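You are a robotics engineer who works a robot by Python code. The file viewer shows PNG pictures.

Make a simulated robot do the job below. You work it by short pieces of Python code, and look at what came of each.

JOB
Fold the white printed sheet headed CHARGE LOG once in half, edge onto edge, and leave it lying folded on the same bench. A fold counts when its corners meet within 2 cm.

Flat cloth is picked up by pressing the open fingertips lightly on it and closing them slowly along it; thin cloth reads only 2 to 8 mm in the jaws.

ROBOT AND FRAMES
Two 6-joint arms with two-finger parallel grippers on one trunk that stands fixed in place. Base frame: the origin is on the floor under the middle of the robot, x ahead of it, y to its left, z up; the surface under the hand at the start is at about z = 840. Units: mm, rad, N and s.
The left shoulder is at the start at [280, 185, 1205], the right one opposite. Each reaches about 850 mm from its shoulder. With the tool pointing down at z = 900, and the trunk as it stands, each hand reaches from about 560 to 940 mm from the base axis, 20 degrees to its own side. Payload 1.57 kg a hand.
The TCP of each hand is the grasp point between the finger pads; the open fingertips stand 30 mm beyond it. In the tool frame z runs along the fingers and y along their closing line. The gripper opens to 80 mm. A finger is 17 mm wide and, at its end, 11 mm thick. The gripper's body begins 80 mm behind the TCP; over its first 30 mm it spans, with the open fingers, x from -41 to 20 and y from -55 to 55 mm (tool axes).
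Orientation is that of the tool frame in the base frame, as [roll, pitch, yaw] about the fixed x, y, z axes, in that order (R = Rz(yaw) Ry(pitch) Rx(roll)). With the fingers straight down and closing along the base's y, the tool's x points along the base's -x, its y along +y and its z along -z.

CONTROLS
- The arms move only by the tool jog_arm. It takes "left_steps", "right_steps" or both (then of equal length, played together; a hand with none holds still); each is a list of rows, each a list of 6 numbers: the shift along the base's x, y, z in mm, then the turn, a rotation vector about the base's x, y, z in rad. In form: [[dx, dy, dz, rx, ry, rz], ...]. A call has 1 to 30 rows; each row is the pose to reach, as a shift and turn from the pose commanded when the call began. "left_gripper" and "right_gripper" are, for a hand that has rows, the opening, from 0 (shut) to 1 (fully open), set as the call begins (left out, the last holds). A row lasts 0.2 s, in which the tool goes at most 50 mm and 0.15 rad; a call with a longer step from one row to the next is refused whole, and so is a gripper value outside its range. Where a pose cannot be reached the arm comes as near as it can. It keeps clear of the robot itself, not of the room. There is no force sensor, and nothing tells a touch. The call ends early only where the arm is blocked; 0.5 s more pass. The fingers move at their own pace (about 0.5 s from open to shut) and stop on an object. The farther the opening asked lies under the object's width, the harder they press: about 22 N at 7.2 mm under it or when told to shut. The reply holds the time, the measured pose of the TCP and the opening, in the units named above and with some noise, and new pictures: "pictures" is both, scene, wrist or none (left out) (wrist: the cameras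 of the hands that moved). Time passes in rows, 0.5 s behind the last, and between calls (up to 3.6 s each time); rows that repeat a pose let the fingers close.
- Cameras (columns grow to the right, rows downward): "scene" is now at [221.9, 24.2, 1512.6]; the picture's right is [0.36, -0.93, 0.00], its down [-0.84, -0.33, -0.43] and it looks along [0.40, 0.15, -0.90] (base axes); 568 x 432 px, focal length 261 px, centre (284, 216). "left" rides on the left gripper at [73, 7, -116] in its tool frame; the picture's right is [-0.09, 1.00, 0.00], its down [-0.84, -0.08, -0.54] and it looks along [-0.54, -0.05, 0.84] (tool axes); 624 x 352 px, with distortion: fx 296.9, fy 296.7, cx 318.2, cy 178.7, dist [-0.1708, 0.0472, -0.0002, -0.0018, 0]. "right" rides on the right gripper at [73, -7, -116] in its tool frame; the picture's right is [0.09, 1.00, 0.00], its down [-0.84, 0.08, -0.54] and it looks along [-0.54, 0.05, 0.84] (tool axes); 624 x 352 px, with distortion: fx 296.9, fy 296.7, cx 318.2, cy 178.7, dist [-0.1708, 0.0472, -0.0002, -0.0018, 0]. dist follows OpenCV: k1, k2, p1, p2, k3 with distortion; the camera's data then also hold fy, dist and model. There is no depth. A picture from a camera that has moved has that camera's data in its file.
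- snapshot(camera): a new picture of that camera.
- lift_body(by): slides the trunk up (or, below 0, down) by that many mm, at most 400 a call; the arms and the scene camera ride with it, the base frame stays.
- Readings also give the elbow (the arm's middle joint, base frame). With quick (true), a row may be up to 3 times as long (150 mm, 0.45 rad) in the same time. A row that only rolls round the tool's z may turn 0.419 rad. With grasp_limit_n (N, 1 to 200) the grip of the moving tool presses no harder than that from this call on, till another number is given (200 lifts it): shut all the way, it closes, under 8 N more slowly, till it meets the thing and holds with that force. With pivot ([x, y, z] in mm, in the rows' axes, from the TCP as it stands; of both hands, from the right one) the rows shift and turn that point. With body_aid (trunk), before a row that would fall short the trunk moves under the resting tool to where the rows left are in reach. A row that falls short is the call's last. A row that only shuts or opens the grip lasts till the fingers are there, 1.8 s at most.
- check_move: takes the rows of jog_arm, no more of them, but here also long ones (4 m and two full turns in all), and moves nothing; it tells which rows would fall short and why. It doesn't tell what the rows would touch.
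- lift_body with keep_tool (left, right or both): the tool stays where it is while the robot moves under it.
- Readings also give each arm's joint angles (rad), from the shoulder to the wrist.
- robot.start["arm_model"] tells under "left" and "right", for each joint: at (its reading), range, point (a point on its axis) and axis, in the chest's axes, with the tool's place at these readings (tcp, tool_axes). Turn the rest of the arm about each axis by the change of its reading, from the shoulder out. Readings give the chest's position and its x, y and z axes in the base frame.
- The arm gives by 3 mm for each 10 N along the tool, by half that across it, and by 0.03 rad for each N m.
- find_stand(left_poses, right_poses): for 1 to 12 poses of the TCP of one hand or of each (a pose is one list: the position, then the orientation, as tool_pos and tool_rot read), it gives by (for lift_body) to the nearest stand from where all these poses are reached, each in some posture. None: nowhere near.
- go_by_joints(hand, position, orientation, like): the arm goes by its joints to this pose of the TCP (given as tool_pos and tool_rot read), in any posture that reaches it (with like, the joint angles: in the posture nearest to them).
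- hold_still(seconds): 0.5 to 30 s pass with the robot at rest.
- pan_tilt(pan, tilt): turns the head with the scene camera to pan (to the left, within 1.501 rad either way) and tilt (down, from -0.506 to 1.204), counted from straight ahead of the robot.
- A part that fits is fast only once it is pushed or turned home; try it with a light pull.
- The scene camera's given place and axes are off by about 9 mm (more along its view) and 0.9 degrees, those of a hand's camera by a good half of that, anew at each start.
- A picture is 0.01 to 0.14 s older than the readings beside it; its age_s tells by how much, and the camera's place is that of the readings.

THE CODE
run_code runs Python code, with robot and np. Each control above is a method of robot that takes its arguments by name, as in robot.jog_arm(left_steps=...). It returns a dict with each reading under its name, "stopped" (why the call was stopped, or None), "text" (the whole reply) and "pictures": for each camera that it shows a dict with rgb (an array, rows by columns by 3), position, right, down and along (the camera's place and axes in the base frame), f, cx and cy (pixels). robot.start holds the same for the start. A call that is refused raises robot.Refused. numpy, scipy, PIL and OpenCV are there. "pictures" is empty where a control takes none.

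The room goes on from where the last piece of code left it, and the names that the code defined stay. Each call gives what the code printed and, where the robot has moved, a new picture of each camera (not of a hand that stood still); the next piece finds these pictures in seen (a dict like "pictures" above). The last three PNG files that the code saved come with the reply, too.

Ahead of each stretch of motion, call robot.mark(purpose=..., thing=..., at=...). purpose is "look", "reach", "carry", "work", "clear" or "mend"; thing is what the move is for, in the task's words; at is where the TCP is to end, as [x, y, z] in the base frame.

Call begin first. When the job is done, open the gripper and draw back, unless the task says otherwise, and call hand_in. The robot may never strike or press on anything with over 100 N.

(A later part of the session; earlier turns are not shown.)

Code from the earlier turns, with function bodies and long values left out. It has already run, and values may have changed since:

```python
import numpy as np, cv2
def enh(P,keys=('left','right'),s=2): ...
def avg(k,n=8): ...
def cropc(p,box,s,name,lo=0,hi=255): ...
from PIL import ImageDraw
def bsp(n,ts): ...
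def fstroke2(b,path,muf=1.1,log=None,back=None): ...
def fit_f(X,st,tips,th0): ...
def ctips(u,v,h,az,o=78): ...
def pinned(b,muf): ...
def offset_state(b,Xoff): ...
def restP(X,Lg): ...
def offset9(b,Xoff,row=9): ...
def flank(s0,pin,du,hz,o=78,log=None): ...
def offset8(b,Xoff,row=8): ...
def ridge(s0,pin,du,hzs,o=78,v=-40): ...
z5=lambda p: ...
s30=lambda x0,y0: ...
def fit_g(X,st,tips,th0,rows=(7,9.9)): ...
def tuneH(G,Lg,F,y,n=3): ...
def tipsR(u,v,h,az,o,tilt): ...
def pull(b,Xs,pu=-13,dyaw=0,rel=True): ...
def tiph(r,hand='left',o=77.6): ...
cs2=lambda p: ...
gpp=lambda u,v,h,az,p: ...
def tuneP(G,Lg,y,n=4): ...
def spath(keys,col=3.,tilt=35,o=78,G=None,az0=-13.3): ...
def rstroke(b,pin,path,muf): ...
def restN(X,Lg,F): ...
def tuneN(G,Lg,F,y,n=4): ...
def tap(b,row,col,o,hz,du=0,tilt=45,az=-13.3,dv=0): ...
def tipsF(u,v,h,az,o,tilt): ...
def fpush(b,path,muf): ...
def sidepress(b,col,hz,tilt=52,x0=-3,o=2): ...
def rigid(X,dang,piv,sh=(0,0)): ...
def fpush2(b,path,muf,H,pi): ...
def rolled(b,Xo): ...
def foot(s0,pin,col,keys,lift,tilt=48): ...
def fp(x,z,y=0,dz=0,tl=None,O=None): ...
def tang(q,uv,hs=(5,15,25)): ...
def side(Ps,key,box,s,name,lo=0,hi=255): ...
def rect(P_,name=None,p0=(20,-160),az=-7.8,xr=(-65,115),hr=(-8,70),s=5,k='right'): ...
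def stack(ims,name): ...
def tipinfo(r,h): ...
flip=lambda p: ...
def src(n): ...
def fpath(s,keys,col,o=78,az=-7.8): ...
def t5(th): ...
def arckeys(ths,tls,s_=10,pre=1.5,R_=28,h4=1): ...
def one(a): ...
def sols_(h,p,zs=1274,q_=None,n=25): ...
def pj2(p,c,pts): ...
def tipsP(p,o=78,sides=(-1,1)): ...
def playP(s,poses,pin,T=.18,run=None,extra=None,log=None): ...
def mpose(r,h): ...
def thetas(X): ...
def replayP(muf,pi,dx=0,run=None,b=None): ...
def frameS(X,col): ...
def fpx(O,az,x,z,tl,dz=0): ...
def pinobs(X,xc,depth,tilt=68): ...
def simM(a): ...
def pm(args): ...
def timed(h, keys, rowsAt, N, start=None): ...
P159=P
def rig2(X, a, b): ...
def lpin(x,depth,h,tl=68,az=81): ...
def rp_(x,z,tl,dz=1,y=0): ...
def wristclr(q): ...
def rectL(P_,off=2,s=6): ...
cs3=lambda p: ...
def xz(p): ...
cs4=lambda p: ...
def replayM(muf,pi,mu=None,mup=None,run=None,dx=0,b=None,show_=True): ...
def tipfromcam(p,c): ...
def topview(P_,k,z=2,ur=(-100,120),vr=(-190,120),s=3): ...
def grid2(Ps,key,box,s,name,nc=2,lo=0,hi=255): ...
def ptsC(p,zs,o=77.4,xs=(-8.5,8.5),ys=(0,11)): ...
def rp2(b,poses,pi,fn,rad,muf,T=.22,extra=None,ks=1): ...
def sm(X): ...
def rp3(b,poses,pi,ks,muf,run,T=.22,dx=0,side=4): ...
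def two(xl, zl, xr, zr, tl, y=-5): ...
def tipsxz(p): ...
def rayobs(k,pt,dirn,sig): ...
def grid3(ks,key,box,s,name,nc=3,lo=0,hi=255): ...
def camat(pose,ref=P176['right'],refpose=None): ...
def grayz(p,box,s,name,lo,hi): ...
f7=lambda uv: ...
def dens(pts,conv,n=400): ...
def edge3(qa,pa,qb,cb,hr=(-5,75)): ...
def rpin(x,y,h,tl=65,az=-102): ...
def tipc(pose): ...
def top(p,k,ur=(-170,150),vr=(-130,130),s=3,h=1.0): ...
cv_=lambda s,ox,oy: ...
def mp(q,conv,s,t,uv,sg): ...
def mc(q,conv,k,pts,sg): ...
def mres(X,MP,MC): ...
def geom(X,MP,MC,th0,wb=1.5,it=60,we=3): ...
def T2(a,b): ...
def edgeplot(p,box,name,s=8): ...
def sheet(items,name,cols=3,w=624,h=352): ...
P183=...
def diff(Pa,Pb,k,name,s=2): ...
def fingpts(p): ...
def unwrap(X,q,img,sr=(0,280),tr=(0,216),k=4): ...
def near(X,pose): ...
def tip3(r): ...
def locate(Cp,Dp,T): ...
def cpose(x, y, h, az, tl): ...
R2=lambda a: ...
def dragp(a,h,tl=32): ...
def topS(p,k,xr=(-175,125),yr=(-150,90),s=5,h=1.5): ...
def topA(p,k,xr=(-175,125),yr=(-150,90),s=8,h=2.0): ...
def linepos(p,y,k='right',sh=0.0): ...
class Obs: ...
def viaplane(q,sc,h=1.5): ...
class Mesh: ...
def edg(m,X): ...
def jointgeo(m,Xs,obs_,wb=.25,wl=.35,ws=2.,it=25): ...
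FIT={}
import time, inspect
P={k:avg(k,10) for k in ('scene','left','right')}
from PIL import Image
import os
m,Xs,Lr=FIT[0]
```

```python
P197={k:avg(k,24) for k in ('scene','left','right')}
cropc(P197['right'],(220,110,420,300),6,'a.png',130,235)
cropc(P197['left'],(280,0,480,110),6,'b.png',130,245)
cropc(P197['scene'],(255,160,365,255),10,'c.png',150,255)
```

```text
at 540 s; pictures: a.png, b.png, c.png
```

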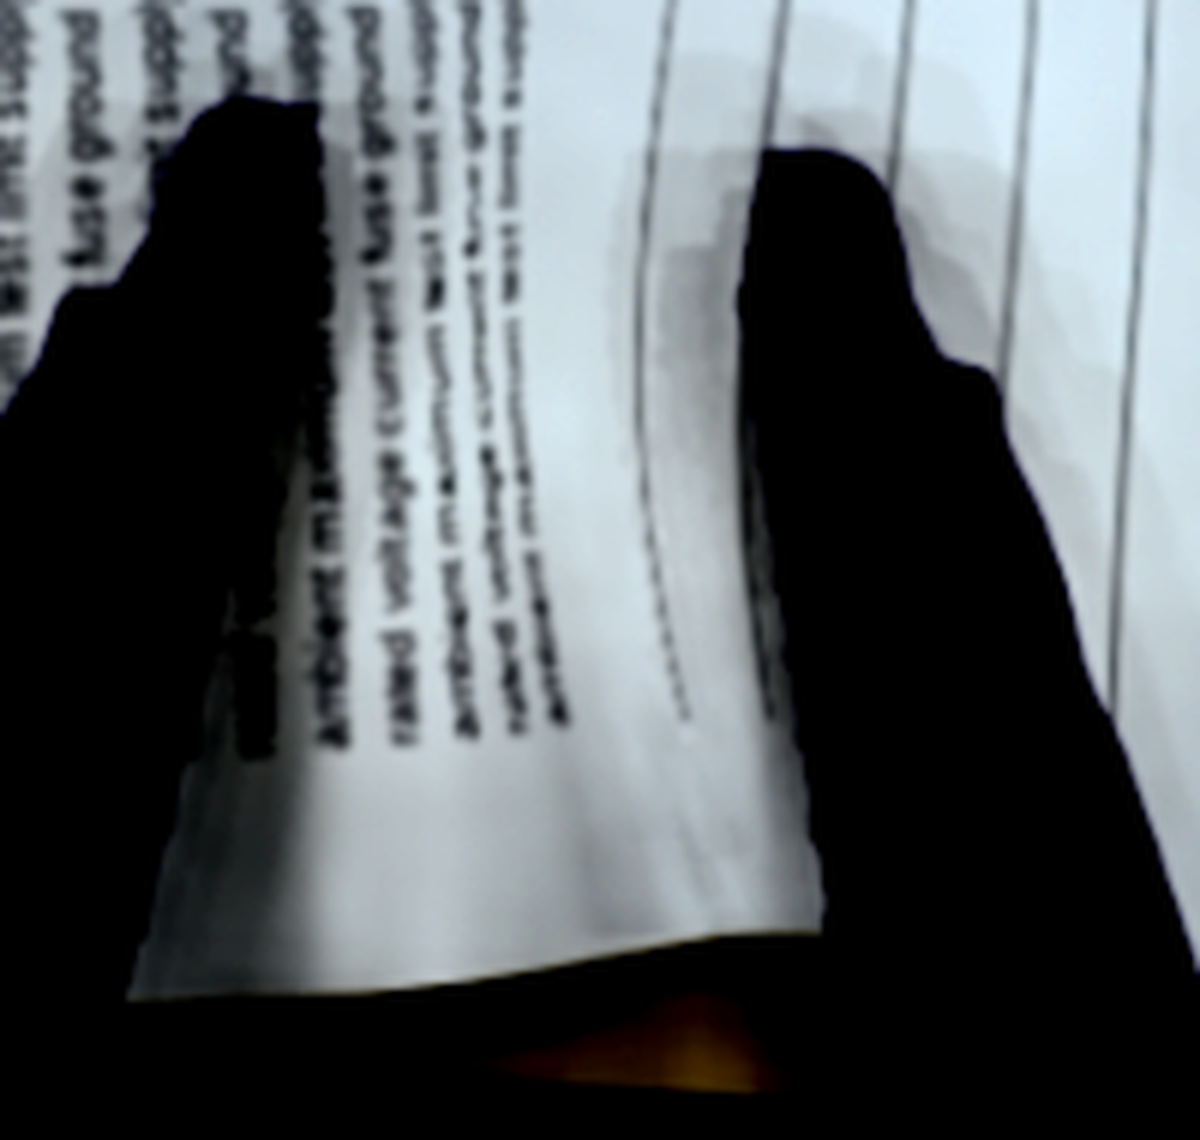

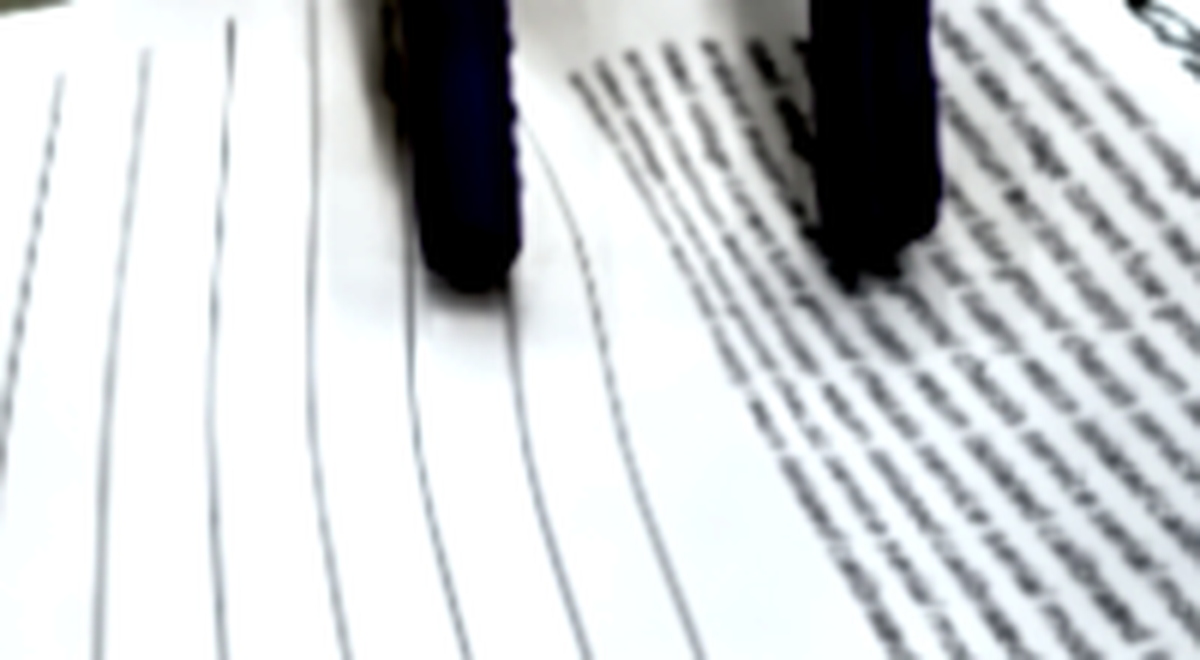

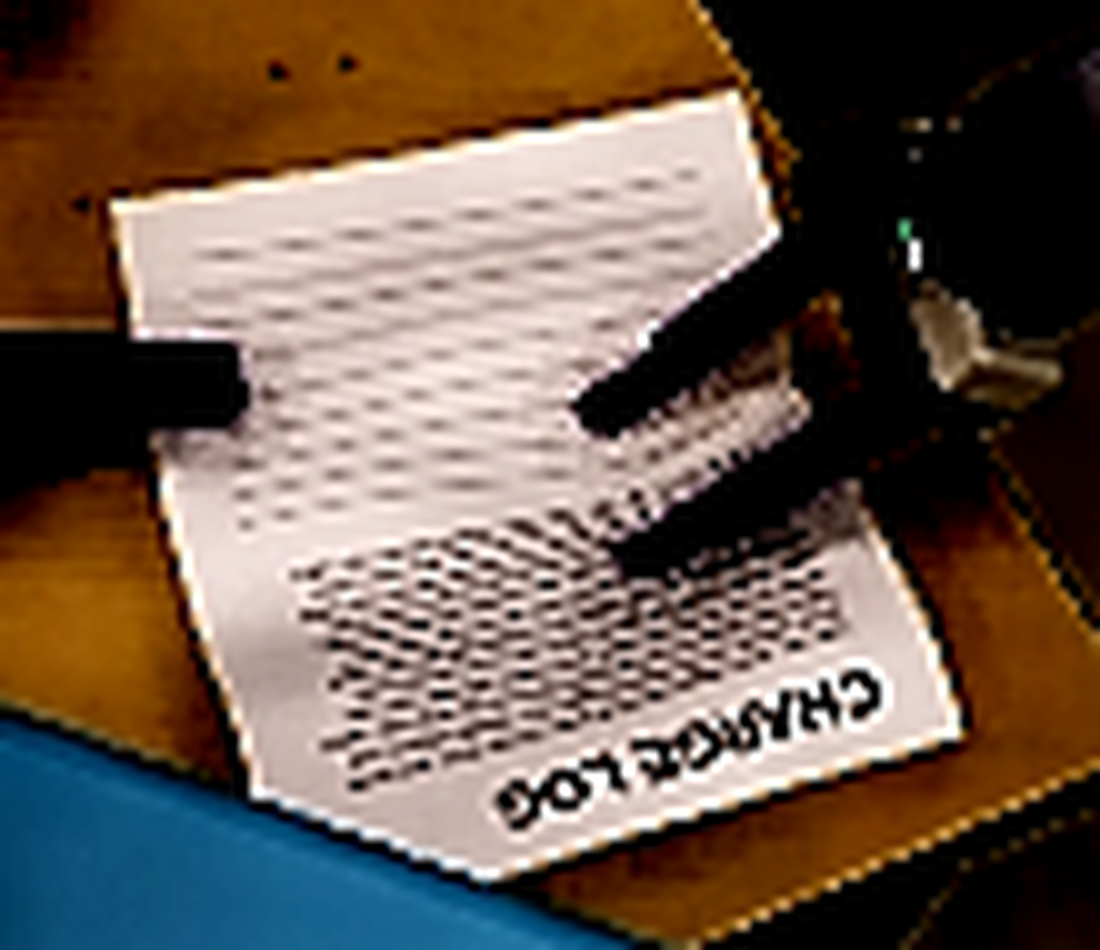

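```python
def sheetimg(ids,key,name,box=None,cols=6,s=1.):
    ims=[]
    for i in ids:
        Pn=globals().get('P%d'%i)
        if not isinstance(Pn,dict) or key not in Pn: continue
        im=Image.fromarray(np.clip(Pn[key]['rgb'],0,255).astype(np.uint8))
        if box: im=im.crop(box)
        im=im.resize((int(im.width*s),int(im.height*s)),Image.LANCZOS);ImageDraw.Draw(im).text((3,3),str(i),fill='red');ims.append(im)
    w,h=ims[0].size;out=Image.new('RGB',(w*cols,h*((len(ims)+cols-1)//cols)))
    for n,im in enumerate(ims): out.paste(im,(n%cols*w,n//cols*h))
    out.save(name)
sheetimg(range(0,64),'scene','a.png',(235,145,375,255),9,1.5)
sheetimg(range(64,132),'scene','b.png',(235,145,375,255),9,1.5)
sheetimg(range(132,197),'scene','c.png',(235,145,375,255),9,1.5)
```

```text
at 540 s; pictures: a.png, b.png, c.png
```

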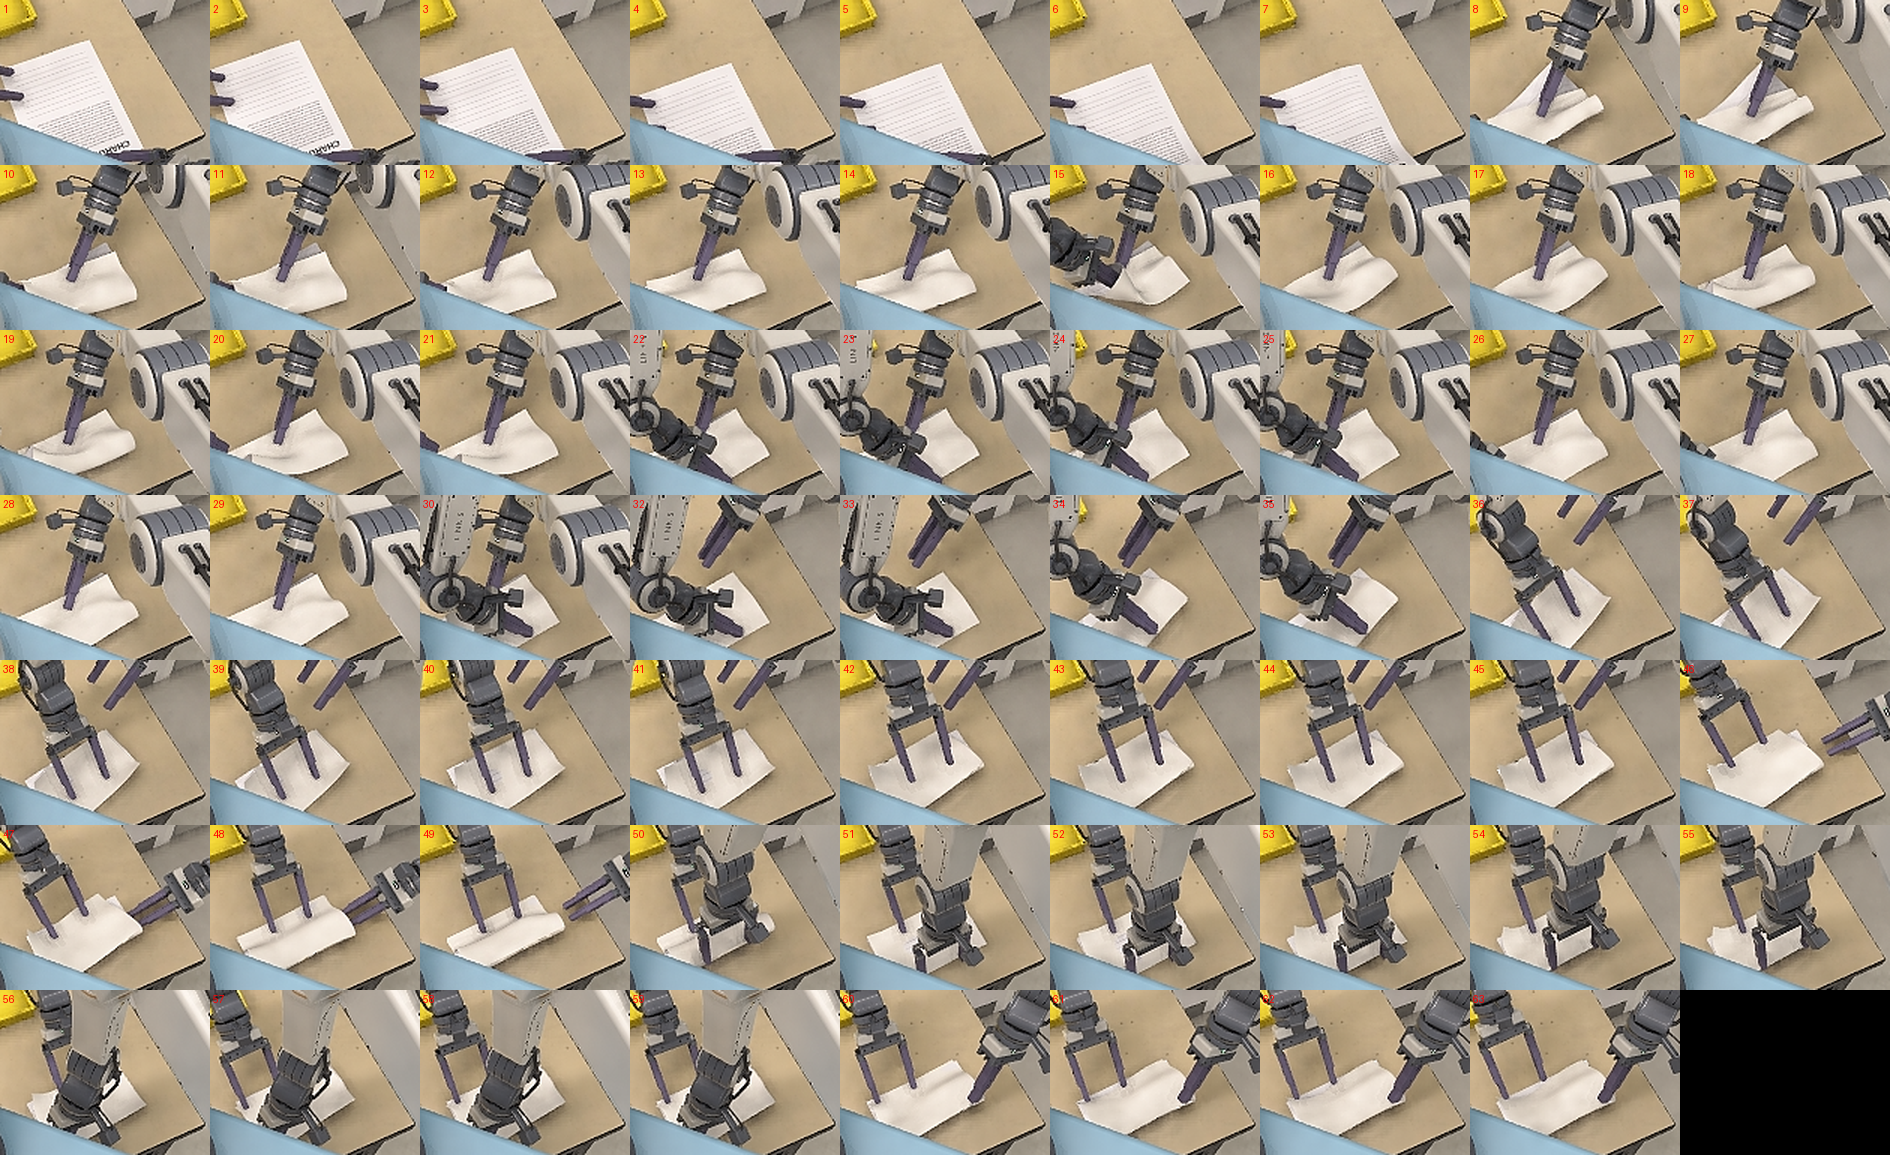

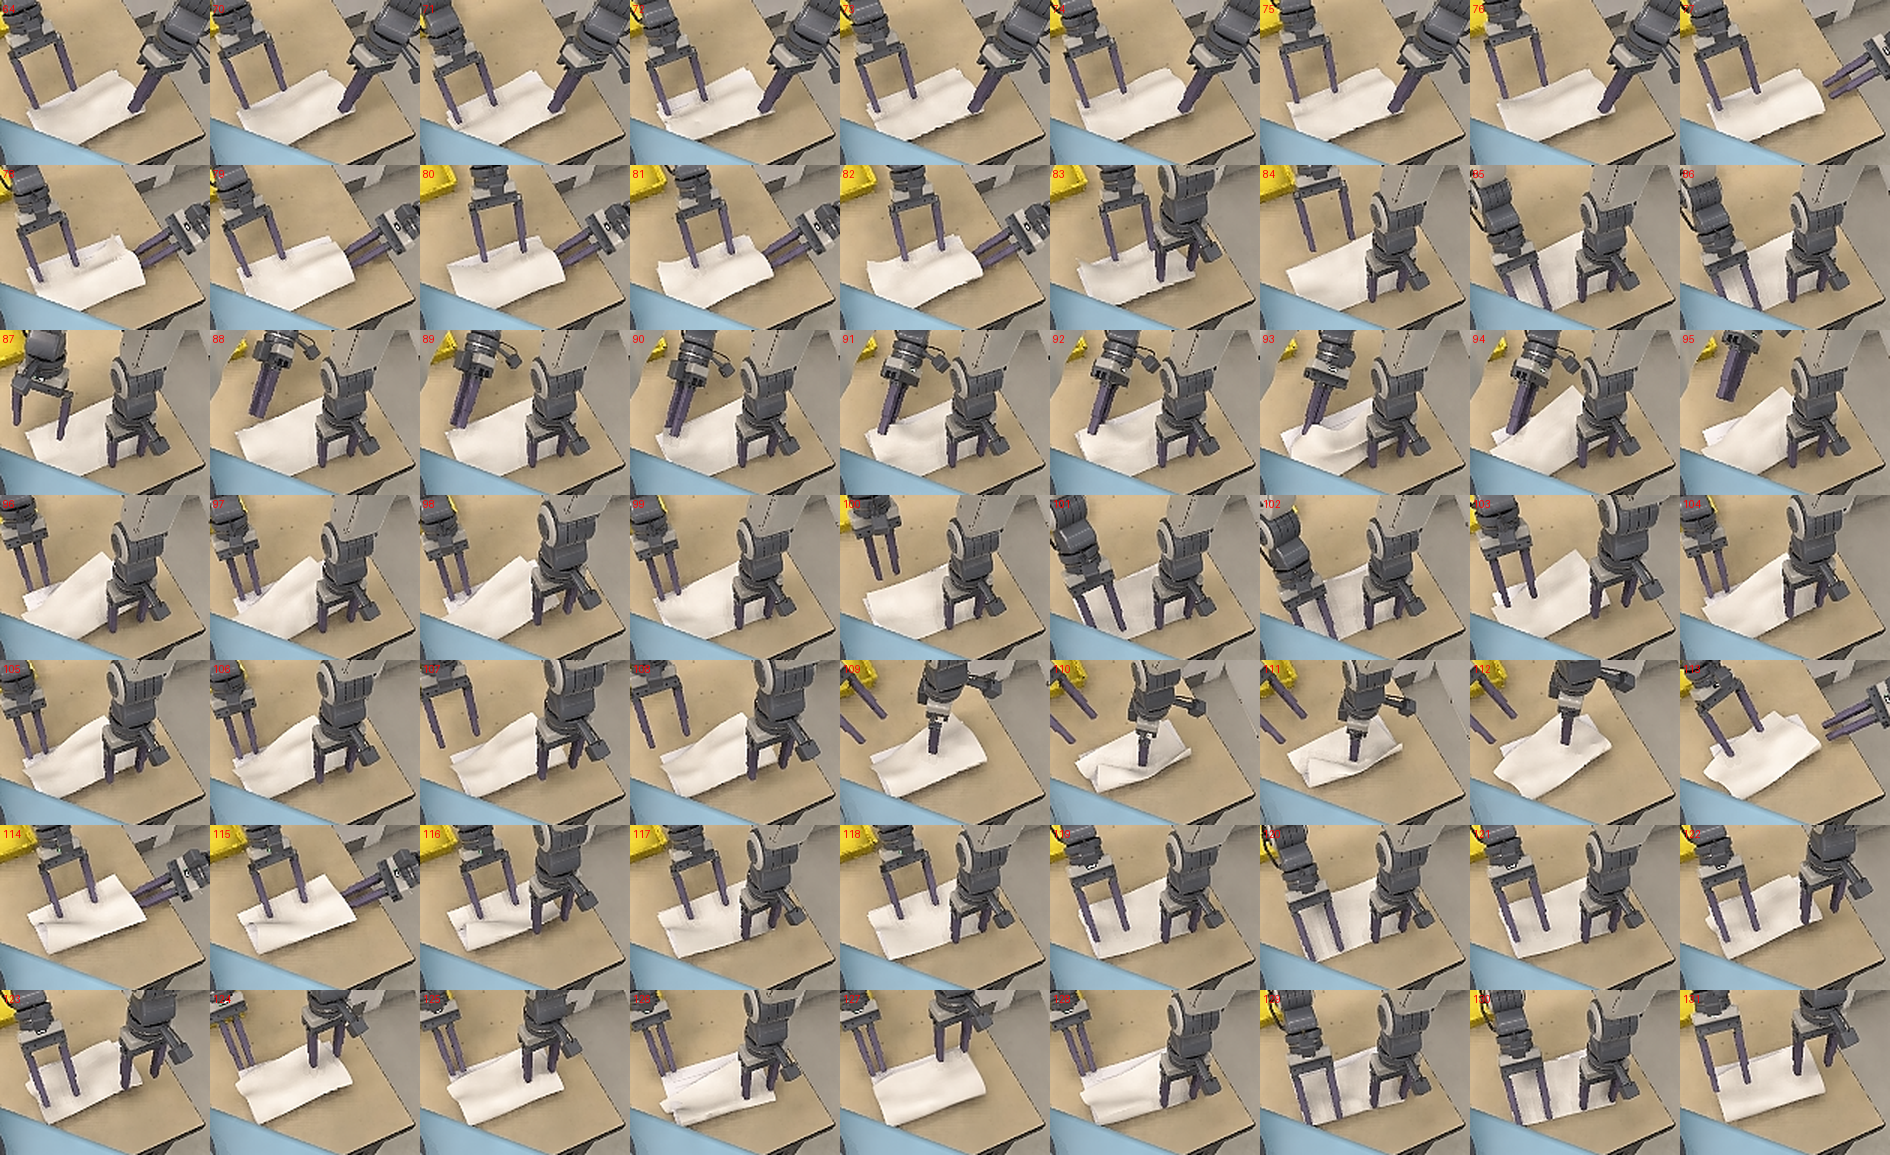

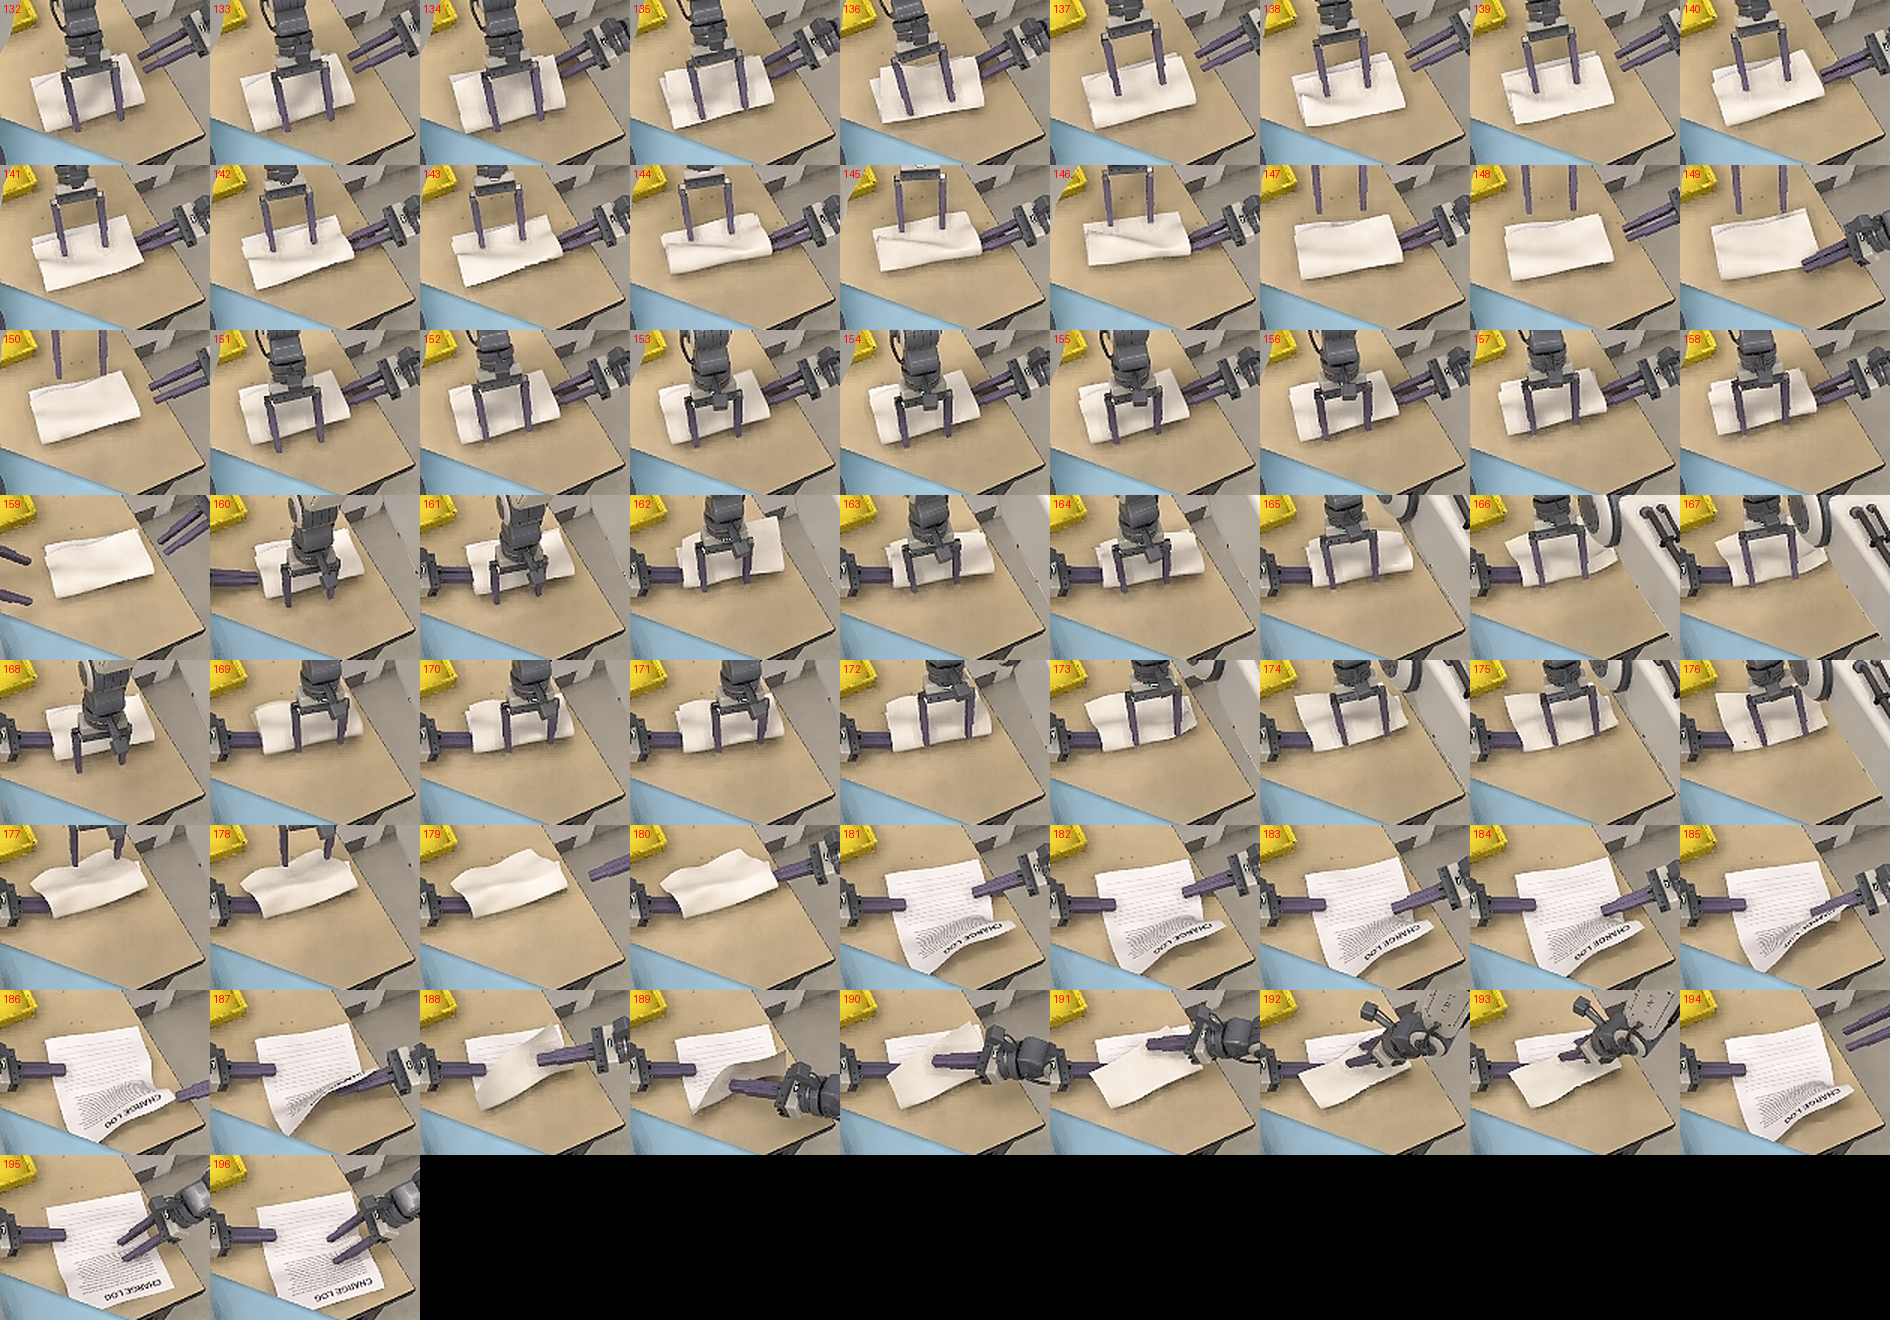

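```python
enh(P159);cropc(P159['scene'],(245,160,375,260),8,'a.png')
```

```text
at 540 s; pictures: left.png, right.png, a.png
```

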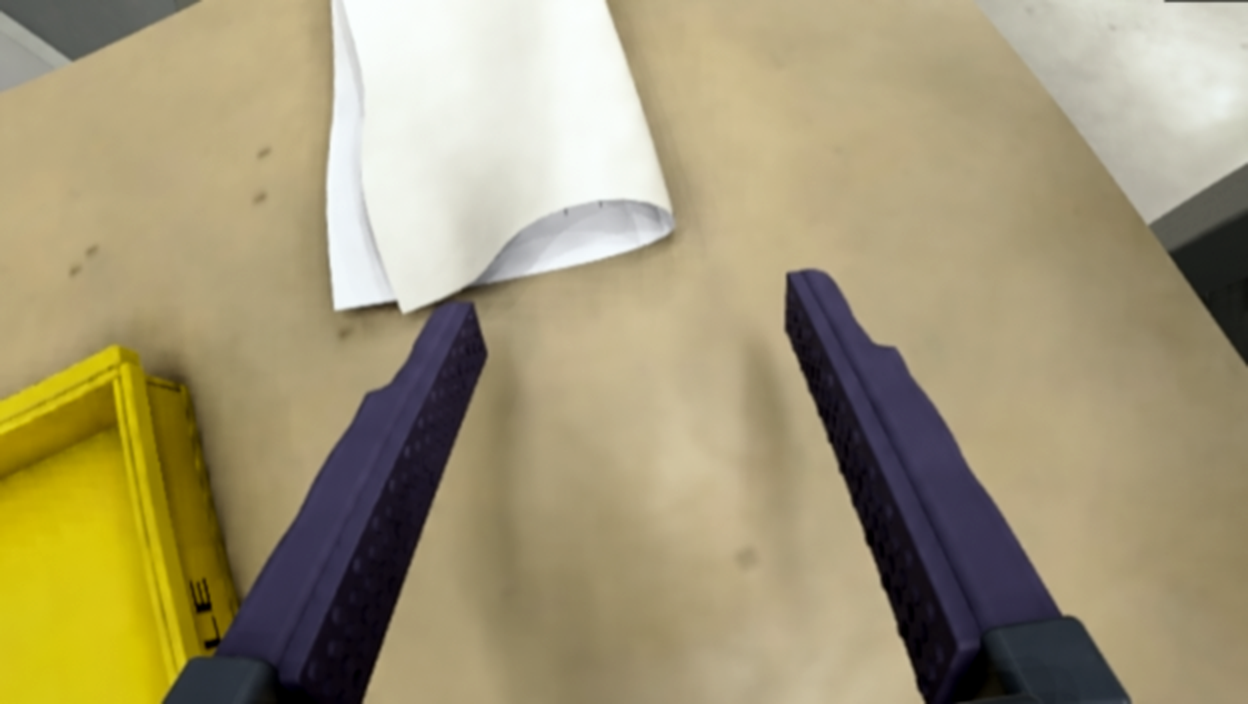

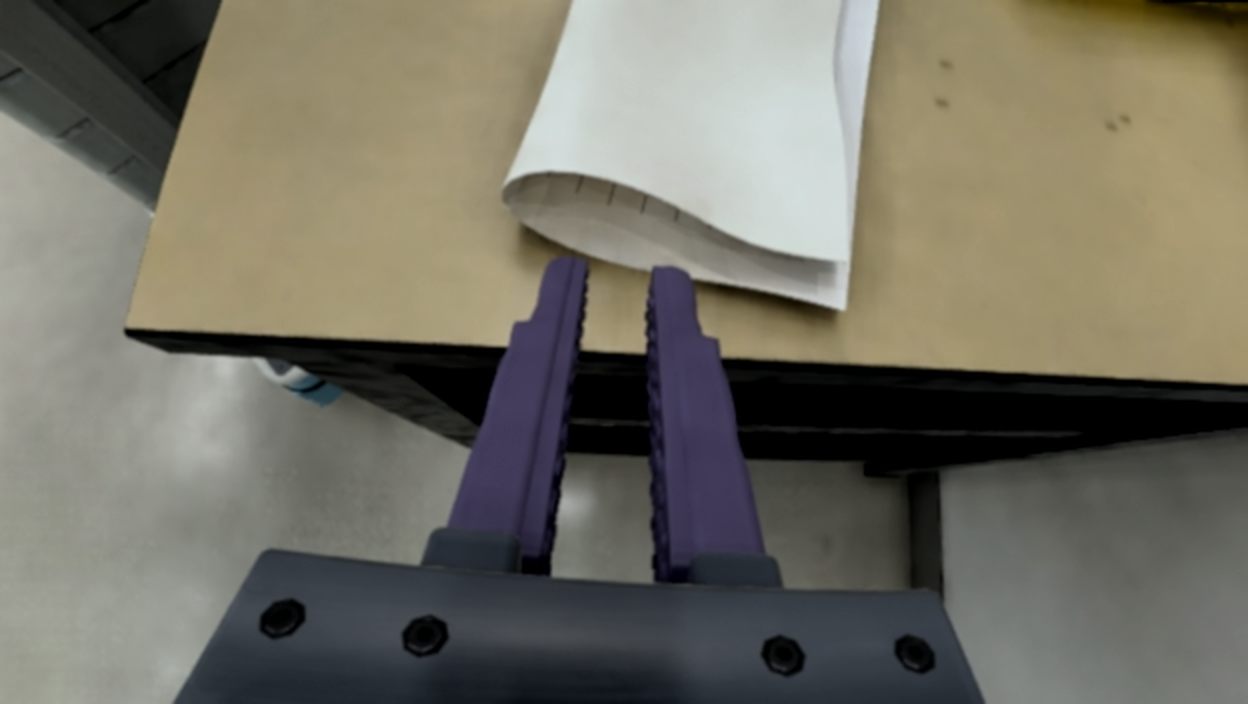

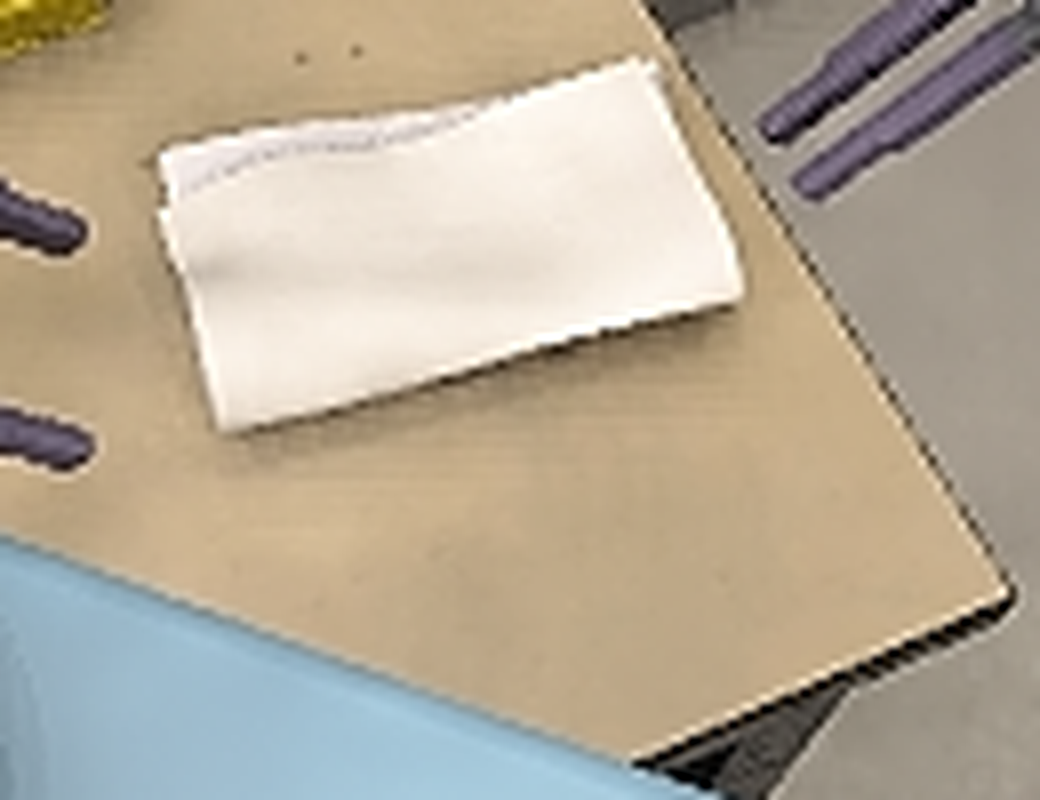

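```python
sheetimg([12,20,28,34,42,46,57,60,77,84,100,112,117,121,130,131,133,137,139,148],'right','a.png',None,4,.75)
sheetimg([12,20,28,34,42,46,57,60,77,84,100,112,117,121,130,131,133,137,139,148],'left','b.png',None,4,.75)
sheetimg(range(160,180),'left','c.png',None,4,.75)
```

```text
at 540 s; pictures: a.png, b.png, c.png
```

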